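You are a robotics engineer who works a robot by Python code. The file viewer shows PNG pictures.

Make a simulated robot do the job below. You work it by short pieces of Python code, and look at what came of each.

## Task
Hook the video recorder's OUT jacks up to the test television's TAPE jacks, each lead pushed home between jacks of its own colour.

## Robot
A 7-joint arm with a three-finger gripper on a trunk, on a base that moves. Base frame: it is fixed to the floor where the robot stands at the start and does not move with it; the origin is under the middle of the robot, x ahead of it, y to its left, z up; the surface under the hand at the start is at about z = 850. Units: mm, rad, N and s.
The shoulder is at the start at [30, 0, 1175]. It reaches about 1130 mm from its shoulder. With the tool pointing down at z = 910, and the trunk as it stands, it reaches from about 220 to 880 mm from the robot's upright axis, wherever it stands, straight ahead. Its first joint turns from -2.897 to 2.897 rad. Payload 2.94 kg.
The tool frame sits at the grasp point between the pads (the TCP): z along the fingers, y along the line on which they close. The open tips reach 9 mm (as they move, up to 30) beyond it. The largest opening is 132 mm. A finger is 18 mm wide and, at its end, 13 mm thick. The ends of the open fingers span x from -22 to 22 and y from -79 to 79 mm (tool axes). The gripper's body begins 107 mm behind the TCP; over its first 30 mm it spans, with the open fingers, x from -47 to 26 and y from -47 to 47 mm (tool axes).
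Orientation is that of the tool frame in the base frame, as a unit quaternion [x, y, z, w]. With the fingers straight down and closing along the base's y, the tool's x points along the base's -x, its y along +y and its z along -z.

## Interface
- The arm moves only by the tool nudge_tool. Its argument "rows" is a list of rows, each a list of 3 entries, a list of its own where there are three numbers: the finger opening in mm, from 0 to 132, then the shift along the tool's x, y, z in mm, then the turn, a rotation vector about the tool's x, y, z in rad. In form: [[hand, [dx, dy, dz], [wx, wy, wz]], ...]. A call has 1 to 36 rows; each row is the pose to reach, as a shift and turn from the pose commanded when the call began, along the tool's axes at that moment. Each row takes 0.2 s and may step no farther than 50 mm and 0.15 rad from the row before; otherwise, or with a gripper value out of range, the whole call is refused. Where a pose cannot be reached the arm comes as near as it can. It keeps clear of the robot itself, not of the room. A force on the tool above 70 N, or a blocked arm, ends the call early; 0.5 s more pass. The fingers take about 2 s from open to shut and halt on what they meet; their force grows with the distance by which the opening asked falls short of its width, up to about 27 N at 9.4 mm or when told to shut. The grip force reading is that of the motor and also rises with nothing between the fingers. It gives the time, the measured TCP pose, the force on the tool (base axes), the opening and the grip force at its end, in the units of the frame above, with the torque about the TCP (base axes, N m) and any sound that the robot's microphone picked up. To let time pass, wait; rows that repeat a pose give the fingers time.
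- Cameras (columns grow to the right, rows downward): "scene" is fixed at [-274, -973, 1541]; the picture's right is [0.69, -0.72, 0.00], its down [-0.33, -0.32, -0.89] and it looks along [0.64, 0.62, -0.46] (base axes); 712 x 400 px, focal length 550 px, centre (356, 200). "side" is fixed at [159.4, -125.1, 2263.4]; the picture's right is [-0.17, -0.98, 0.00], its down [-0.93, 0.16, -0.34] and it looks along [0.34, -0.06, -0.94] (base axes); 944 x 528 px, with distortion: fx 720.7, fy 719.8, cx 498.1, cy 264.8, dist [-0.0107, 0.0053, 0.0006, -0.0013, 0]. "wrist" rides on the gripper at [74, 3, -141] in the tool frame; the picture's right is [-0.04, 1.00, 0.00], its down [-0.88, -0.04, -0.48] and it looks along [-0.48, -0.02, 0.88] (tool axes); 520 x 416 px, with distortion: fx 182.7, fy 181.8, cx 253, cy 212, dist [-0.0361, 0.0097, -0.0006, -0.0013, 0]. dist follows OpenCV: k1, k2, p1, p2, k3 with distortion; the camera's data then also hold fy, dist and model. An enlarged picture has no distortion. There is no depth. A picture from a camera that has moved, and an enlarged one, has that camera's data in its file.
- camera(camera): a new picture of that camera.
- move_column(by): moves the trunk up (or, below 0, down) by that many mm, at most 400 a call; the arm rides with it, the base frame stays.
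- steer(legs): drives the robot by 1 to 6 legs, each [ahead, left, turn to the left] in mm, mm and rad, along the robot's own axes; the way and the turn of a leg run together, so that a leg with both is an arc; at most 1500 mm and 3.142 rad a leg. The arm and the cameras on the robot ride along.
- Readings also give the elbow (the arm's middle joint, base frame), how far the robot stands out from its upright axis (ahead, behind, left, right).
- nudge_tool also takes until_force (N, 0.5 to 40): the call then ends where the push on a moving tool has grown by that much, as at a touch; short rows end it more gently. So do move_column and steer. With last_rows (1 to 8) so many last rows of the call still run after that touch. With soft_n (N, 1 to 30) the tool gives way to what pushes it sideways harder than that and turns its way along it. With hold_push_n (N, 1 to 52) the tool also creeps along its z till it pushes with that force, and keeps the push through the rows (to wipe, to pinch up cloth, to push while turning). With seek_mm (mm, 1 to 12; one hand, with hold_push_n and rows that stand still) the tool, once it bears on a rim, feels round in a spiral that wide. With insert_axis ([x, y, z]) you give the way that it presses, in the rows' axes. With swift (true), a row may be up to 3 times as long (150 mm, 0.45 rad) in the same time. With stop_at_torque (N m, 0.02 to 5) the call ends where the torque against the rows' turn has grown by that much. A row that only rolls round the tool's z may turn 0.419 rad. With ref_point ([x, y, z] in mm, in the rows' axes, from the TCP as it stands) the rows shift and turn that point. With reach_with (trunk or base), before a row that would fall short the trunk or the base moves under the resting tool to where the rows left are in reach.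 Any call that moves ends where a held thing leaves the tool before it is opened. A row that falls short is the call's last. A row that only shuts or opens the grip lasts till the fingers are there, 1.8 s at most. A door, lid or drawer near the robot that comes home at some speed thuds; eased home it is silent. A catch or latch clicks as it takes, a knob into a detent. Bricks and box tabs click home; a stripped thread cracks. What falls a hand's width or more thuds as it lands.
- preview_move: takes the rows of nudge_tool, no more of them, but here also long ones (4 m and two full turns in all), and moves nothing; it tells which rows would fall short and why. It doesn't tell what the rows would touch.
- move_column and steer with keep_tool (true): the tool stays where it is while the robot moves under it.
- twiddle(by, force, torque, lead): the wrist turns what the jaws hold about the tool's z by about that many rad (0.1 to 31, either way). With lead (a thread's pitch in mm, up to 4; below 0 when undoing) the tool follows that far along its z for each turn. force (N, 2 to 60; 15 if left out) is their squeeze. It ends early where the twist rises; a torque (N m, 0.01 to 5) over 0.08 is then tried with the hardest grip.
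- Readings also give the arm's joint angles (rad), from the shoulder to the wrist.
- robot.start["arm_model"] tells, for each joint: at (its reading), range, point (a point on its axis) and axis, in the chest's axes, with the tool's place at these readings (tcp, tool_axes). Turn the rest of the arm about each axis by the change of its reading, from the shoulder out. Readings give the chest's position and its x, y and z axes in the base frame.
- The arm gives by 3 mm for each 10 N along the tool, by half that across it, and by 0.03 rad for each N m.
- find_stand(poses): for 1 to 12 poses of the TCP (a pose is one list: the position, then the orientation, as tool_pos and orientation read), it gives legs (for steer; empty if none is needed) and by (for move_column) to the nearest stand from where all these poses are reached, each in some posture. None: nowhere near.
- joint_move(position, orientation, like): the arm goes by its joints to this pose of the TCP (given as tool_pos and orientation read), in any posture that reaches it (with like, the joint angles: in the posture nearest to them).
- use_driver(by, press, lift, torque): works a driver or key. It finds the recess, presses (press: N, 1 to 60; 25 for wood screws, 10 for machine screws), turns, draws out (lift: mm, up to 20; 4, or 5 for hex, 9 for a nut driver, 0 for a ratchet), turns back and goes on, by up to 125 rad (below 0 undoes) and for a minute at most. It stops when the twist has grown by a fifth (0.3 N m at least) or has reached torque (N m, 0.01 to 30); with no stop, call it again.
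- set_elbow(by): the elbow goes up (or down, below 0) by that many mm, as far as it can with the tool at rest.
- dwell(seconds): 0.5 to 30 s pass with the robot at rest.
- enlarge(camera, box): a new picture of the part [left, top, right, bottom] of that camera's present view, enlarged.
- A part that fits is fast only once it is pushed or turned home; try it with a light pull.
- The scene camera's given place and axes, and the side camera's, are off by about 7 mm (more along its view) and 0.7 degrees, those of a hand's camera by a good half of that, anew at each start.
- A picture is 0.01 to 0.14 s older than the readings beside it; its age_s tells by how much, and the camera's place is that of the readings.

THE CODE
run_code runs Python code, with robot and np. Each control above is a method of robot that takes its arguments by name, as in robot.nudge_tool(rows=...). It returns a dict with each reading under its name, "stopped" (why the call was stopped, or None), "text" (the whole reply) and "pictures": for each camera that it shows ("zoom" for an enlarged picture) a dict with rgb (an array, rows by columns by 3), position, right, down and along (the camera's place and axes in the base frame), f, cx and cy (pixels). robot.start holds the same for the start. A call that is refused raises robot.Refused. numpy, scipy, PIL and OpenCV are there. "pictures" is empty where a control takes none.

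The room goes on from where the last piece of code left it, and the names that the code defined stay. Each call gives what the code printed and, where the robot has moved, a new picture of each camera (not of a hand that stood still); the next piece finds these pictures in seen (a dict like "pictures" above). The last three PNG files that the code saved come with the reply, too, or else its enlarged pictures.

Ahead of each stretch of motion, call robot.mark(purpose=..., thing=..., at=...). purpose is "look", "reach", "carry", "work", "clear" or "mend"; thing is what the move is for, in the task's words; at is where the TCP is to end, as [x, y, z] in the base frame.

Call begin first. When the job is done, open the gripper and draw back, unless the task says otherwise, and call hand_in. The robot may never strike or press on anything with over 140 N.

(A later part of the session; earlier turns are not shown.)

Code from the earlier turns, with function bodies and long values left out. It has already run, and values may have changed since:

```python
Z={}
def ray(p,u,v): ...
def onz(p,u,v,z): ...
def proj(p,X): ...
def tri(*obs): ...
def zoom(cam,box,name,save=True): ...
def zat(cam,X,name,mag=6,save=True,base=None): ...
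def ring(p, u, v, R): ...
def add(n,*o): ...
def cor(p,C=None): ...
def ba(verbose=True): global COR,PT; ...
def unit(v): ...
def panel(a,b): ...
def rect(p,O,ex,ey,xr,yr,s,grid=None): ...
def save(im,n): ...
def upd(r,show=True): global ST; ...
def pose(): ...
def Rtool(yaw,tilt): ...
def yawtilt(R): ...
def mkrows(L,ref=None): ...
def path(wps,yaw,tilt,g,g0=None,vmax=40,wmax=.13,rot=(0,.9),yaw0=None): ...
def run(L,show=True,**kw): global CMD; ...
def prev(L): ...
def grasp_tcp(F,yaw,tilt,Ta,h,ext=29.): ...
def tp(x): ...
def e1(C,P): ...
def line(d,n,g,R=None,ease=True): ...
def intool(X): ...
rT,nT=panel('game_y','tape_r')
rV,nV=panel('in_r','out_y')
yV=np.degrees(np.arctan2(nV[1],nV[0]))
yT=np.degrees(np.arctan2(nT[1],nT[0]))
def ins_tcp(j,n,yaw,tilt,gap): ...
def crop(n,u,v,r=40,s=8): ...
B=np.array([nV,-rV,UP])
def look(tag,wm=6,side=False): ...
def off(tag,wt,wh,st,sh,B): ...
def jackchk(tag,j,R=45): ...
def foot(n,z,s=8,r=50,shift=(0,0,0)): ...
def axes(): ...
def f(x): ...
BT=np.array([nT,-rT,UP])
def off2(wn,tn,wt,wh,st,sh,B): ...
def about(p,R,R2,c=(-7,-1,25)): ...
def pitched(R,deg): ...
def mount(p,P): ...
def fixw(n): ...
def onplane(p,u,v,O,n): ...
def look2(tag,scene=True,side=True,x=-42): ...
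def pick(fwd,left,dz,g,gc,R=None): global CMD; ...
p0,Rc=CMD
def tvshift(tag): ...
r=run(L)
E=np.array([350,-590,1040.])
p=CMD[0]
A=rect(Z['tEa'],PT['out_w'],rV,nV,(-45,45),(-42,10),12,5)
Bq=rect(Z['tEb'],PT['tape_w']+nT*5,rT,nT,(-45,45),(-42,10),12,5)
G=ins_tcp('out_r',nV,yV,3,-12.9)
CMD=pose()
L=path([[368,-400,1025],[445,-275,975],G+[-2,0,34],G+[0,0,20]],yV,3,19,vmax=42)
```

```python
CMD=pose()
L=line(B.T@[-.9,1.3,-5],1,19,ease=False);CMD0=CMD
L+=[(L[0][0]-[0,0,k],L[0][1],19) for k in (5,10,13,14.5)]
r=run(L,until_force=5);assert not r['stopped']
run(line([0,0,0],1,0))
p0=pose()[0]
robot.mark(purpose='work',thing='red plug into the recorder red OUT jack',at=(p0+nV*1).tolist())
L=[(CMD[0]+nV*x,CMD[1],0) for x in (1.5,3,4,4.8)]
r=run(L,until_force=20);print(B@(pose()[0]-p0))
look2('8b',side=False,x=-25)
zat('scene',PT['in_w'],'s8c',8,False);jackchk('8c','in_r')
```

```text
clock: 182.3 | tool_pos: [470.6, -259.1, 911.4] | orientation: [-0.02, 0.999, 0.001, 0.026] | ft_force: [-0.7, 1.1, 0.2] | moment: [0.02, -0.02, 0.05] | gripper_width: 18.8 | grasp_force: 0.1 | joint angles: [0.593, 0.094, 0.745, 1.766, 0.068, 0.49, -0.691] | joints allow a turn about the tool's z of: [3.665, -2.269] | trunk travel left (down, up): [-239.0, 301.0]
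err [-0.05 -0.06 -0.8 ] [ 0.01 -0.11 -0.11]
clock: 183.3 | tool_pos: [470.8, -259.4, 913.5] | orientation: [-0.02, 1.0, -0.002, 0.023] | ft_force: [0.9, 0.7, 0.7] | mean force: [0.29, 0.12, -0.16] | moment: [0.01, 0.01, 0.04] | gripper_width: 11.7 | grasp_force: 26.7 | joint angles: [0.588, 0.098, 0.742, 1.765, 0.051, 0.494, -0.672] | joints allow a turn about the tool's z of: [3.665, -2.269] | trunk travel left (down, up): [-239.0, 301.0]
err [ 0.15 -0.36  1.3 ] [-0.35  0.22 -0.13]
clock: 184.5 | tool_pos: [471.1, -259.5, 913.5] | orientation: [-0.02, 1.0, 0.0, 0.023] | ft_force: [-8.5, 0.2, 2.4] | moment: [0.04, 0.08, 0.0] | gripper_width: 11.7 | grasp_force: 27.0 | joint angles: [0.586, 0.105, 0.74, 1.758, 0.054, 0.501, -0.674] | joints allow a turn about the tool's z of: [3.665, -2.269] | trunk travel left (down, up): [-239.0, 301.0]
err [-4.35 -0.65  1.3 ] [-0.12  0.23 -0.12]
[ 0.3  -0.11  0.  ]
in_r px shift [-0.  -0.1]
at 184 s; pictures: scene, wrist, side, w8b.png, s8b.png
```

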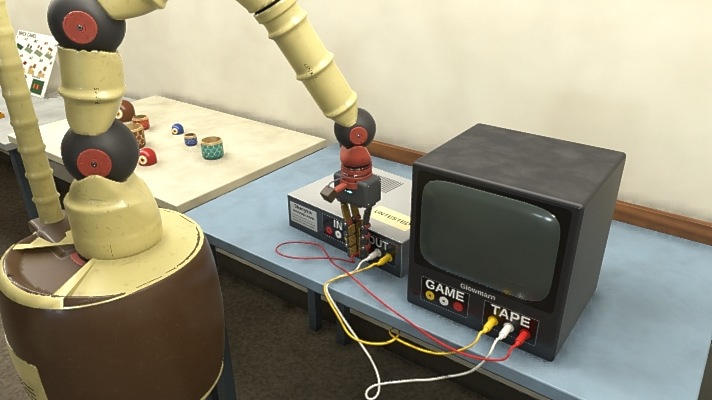

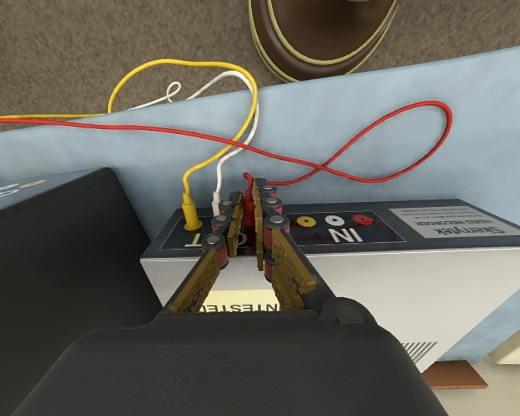

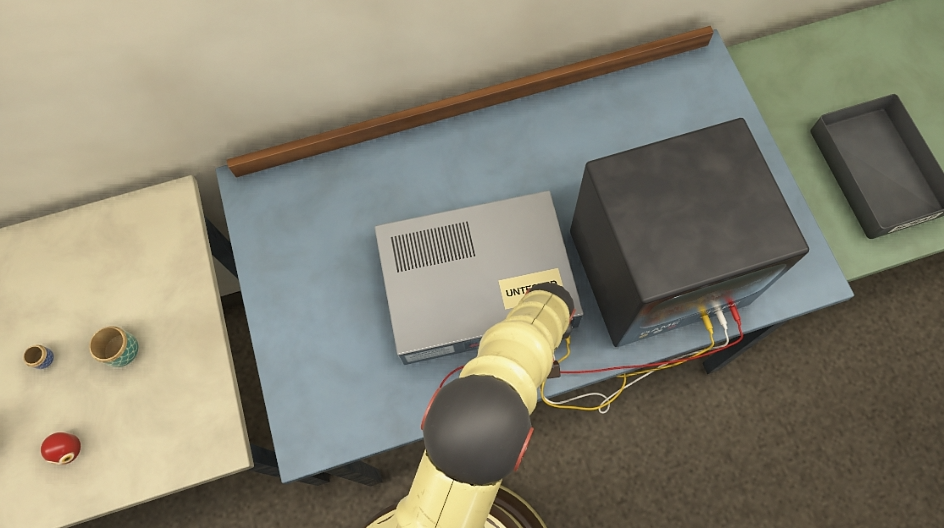

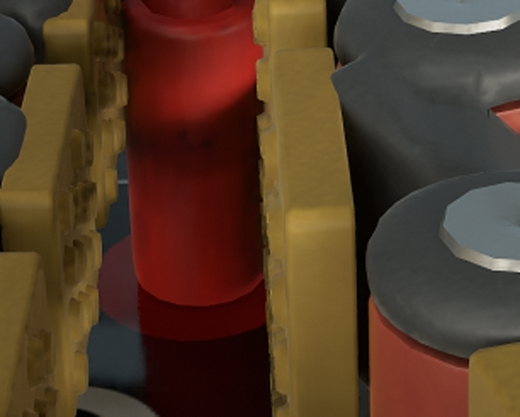

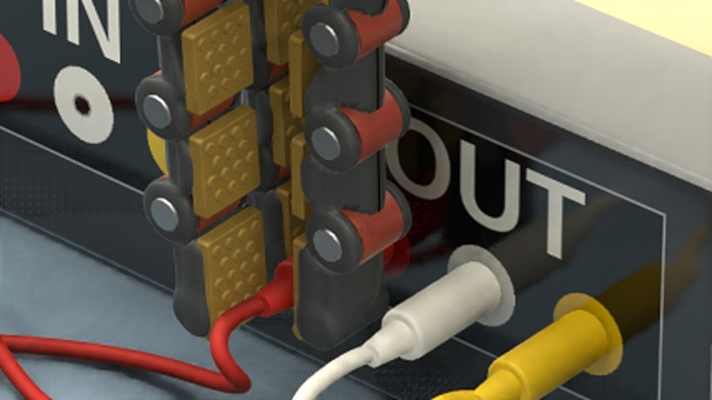

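```python
L=[(CMD[0]+nV*x+[0,0,.2*x],CMD[1],0) for x in (1.2,2.2,3)]
r=run(L,until_force=14);print(B@(pose()[0]-p0))
look2('8d',side=False,x=-25)
zat('scene',PT['in_w'],'s8e',8,False);jackchk('8e','in_r')
```

```text
clock: 185.3 | tool_pos: [473.7, -259.2, 913.7] | orientation: [-0.018, 1.0, -0.001, 0.02] | ft_force: [-14.2, -2.9, 2.1] | moment: [-0.04, 0.19, -0.04] | gripper_width: 11.7 | grasp_force: 26.7 | joint angles: [0.581, 0.11, 0.738, 1.752, 0.042, 0.508, -0.653] | joints allow a turn about the tool's z of: [3.665, -2.269] | trunk travel left (down, up): [-239.0, 301.0]
err [-4.74 -0.47  0.9 ] [-0.23  0.57 -0.35]
[2.91 0.09 0.2 ]
in_r px shift [-0.  -0.2]
at 185 s; pictures: scene, wrist, side, w8d.png, s8d.png
```

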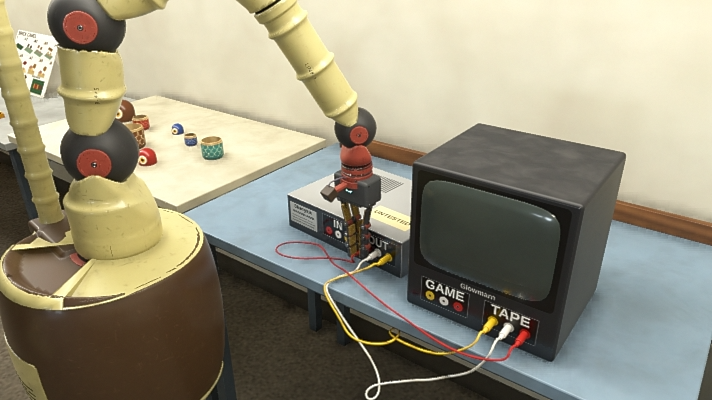

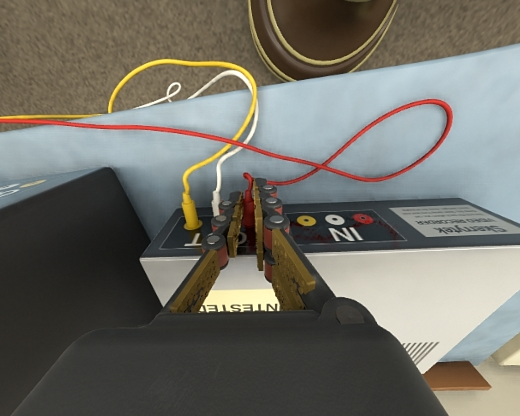

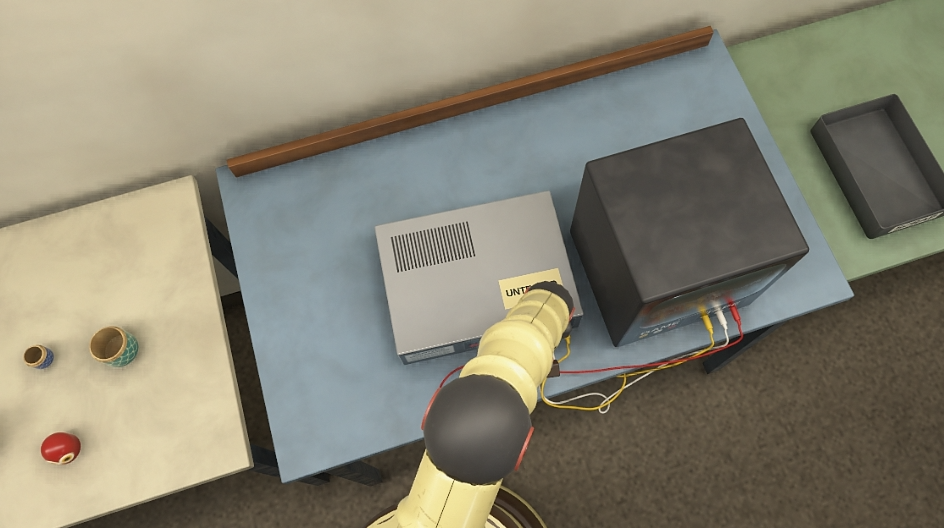

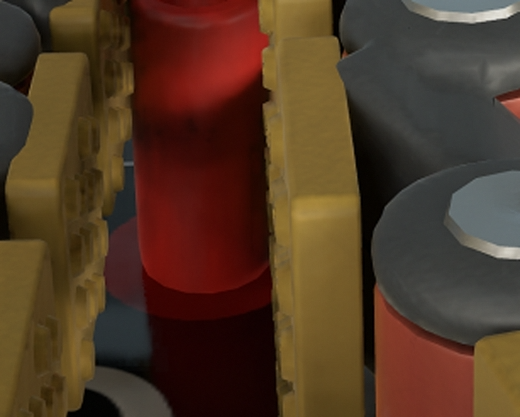

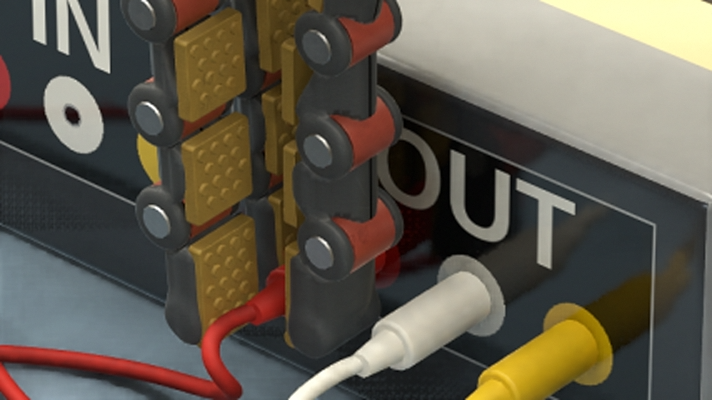

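```python
L=line(-nV*7.2+rV*.6,3,0);L+=[L[-1]]*2
r=run(L);print(B@(pose()[0]-p0))
E=np.array([390,-150,1060.])
robot.mark(purpose='clear',thing='red plug in the recorder OUT jack',at=E.tolist())
CMD=(CMD[0]+nV*1.0,CMD[1])
run(line([0,0,0],1,18))
CMD=pose();p=CMD[0]
L=path([p+[-3,0,28],p+[-25,25,85],E],yV,2,18,vmax=35)
L=[(a,b,18 if i<3 else 70) for i,(a,b,c) in enumerate(L)]
run(L)
zat('side',PT['out_w']-nV*20,'tFa',10,False);zat('side',PT['tape_w']-nT*15,'tFb',10,False)
save(rect(Z['tFa'],PT['out_w'],rV,nV,(-45,45),(-42,10),12,5),'a');save(rect(Z['tFb'],PT['tape_w']+nT*5,rT,nT,(-45,45),(-42,10),12,5),'b')
zoom('scene',[260,210,580,400],'sF')
```

```text
clock: 186.4 | tool_pos: [473.4, -259.3, 913.3] | orientation: [-0.021, 0.999, -0.001, 0.025] | ft_force: [3.5, 0.4, -0.3] | mean force: [2.27, 1.34, -0.18] | moment: [0.03, -0.01, 0.05] | gripper_width: 11.7 | grasp_force: 26.9 | joint angles: [0.59, 0.096, 0.744, 1.765, 0.061, 0.492, -0.686] | joints allow a turn about the tool's z of: [3.665, -2.269] | trunk travel left (down, up): [-239.0, 301.0]
err [2.13 0.31 0.5 ] [-0.23 -0.   -0.01]
[ 2.6 -0.  -0.2]
clock: 187.4 | tool_pos: [472.5, -260.3, 913.0] | orientation: [-0.016, 1.0, -0.001, 0.025] | ft_force: [-0.7, 0.5, -0.3] | mean force: [1.75, 0.92, -0.77] | moment: [0.0, 0.05, -0.01] | gripper_width: 18.3 | grasp_force: 0.1 | joint angles: [0.592, 0.096, 0.742, 1.765, 0.059, 0.494, -0.677] | joints allow a turn about the tool's z of: [3.665, -2.269] | trunk travel left (down, up): [-239.0, 301.0]
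err [ 0.23 -0.73  0.2 ] [-0.21 -0.   -0.58]
clock: 190.4 | tool_pos: [388.8, -148.8, 1059.6] | orientation: [-0.02, 1.0, 0.0, 0.019] | ft_force: [-0.5, 0.8, 0.8] | moment: [0.0, -0.03, -0.03] | gripper_width: 69.2 | grasp_force: 0.1 | joint angles: [0.457, -0.351, 0.604, 2.101, 0.026, 0.754, -0.517] | joints allow a turn about the tool's z of: [3.491, -2.443] | trunk travel left (down, up): [-239.0, 301.0]
err [-1.2  1.2 -0.4] [-0.04 -0.18  0.06]
at 190 s; pictures: scene, wrist, side, a.png, b.png, sF.png
```

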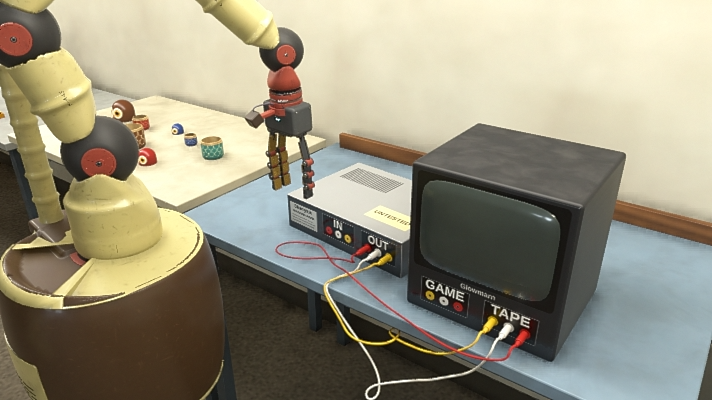

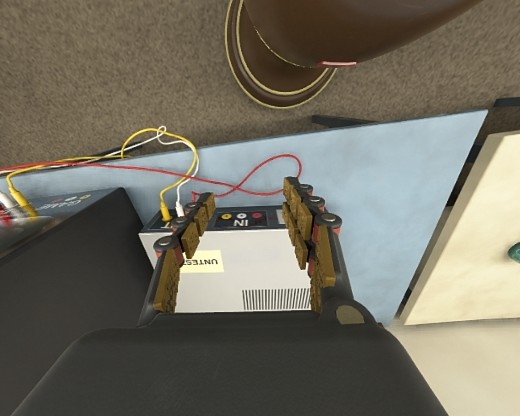

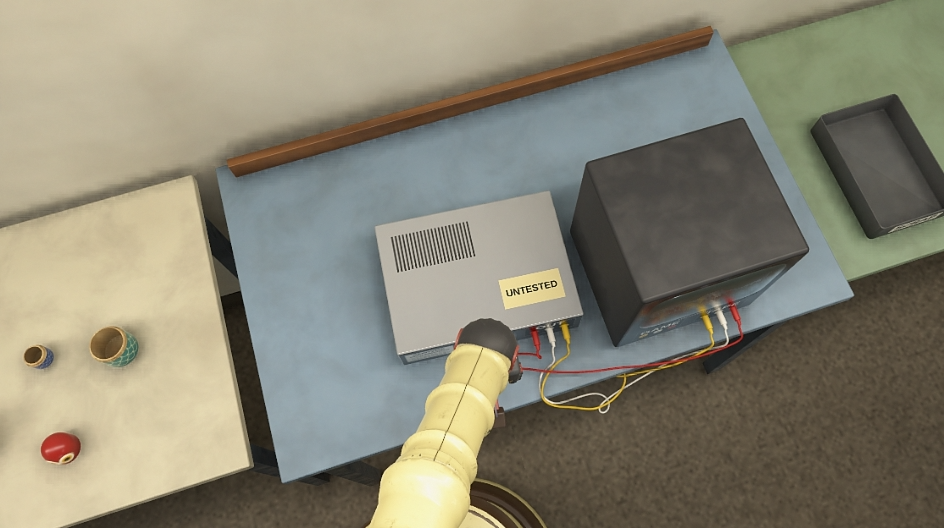

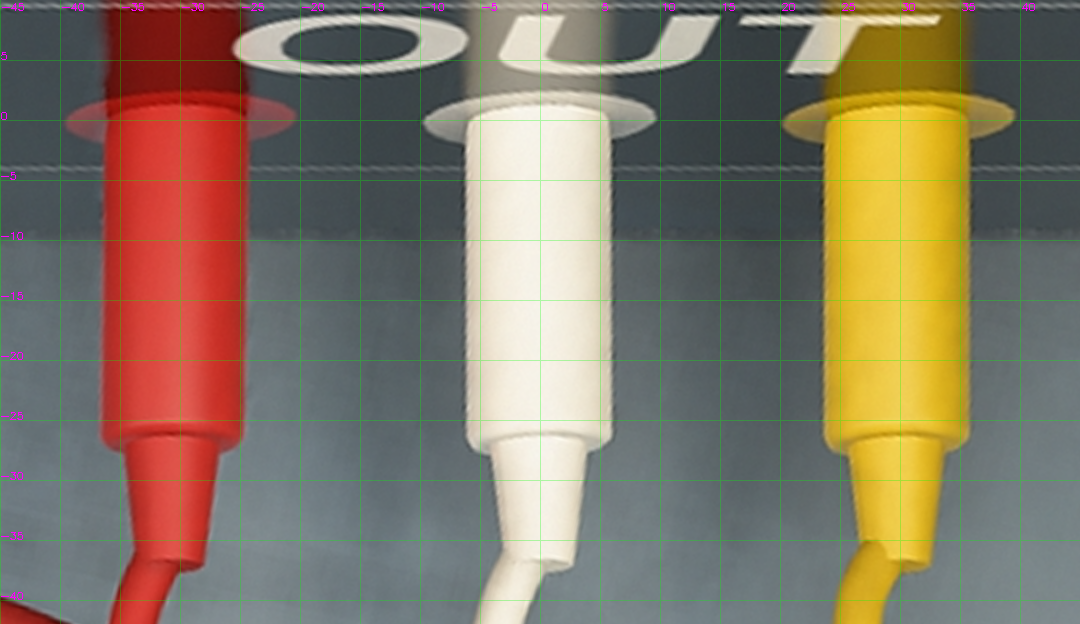

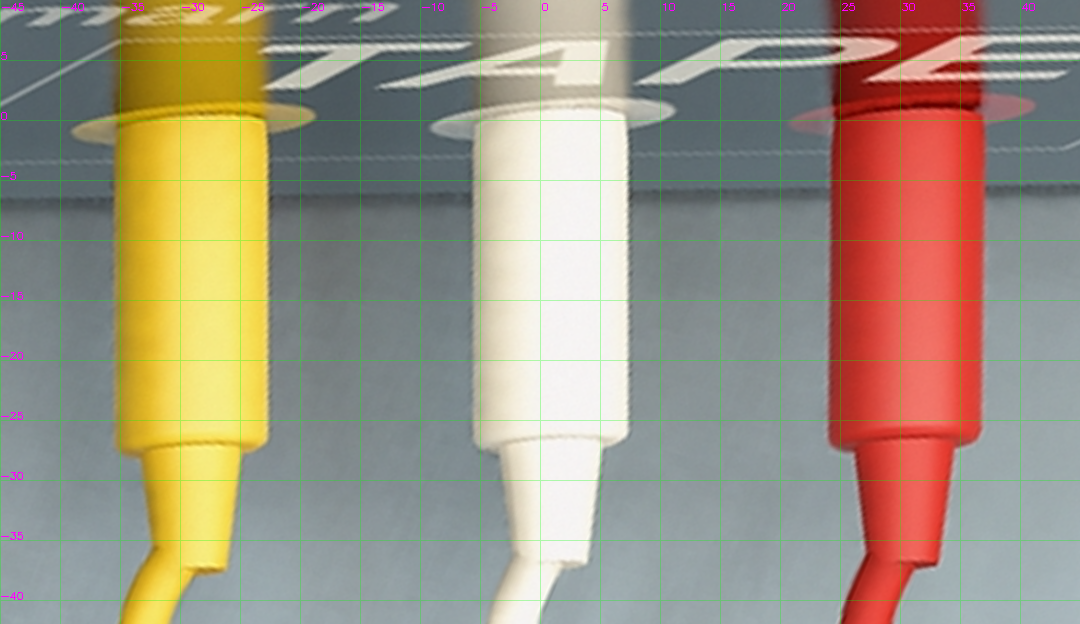

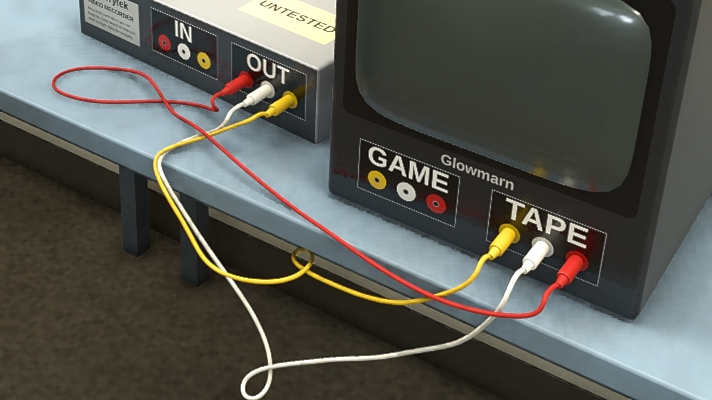

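Request:
hand_in()

```text
Handed in.
```

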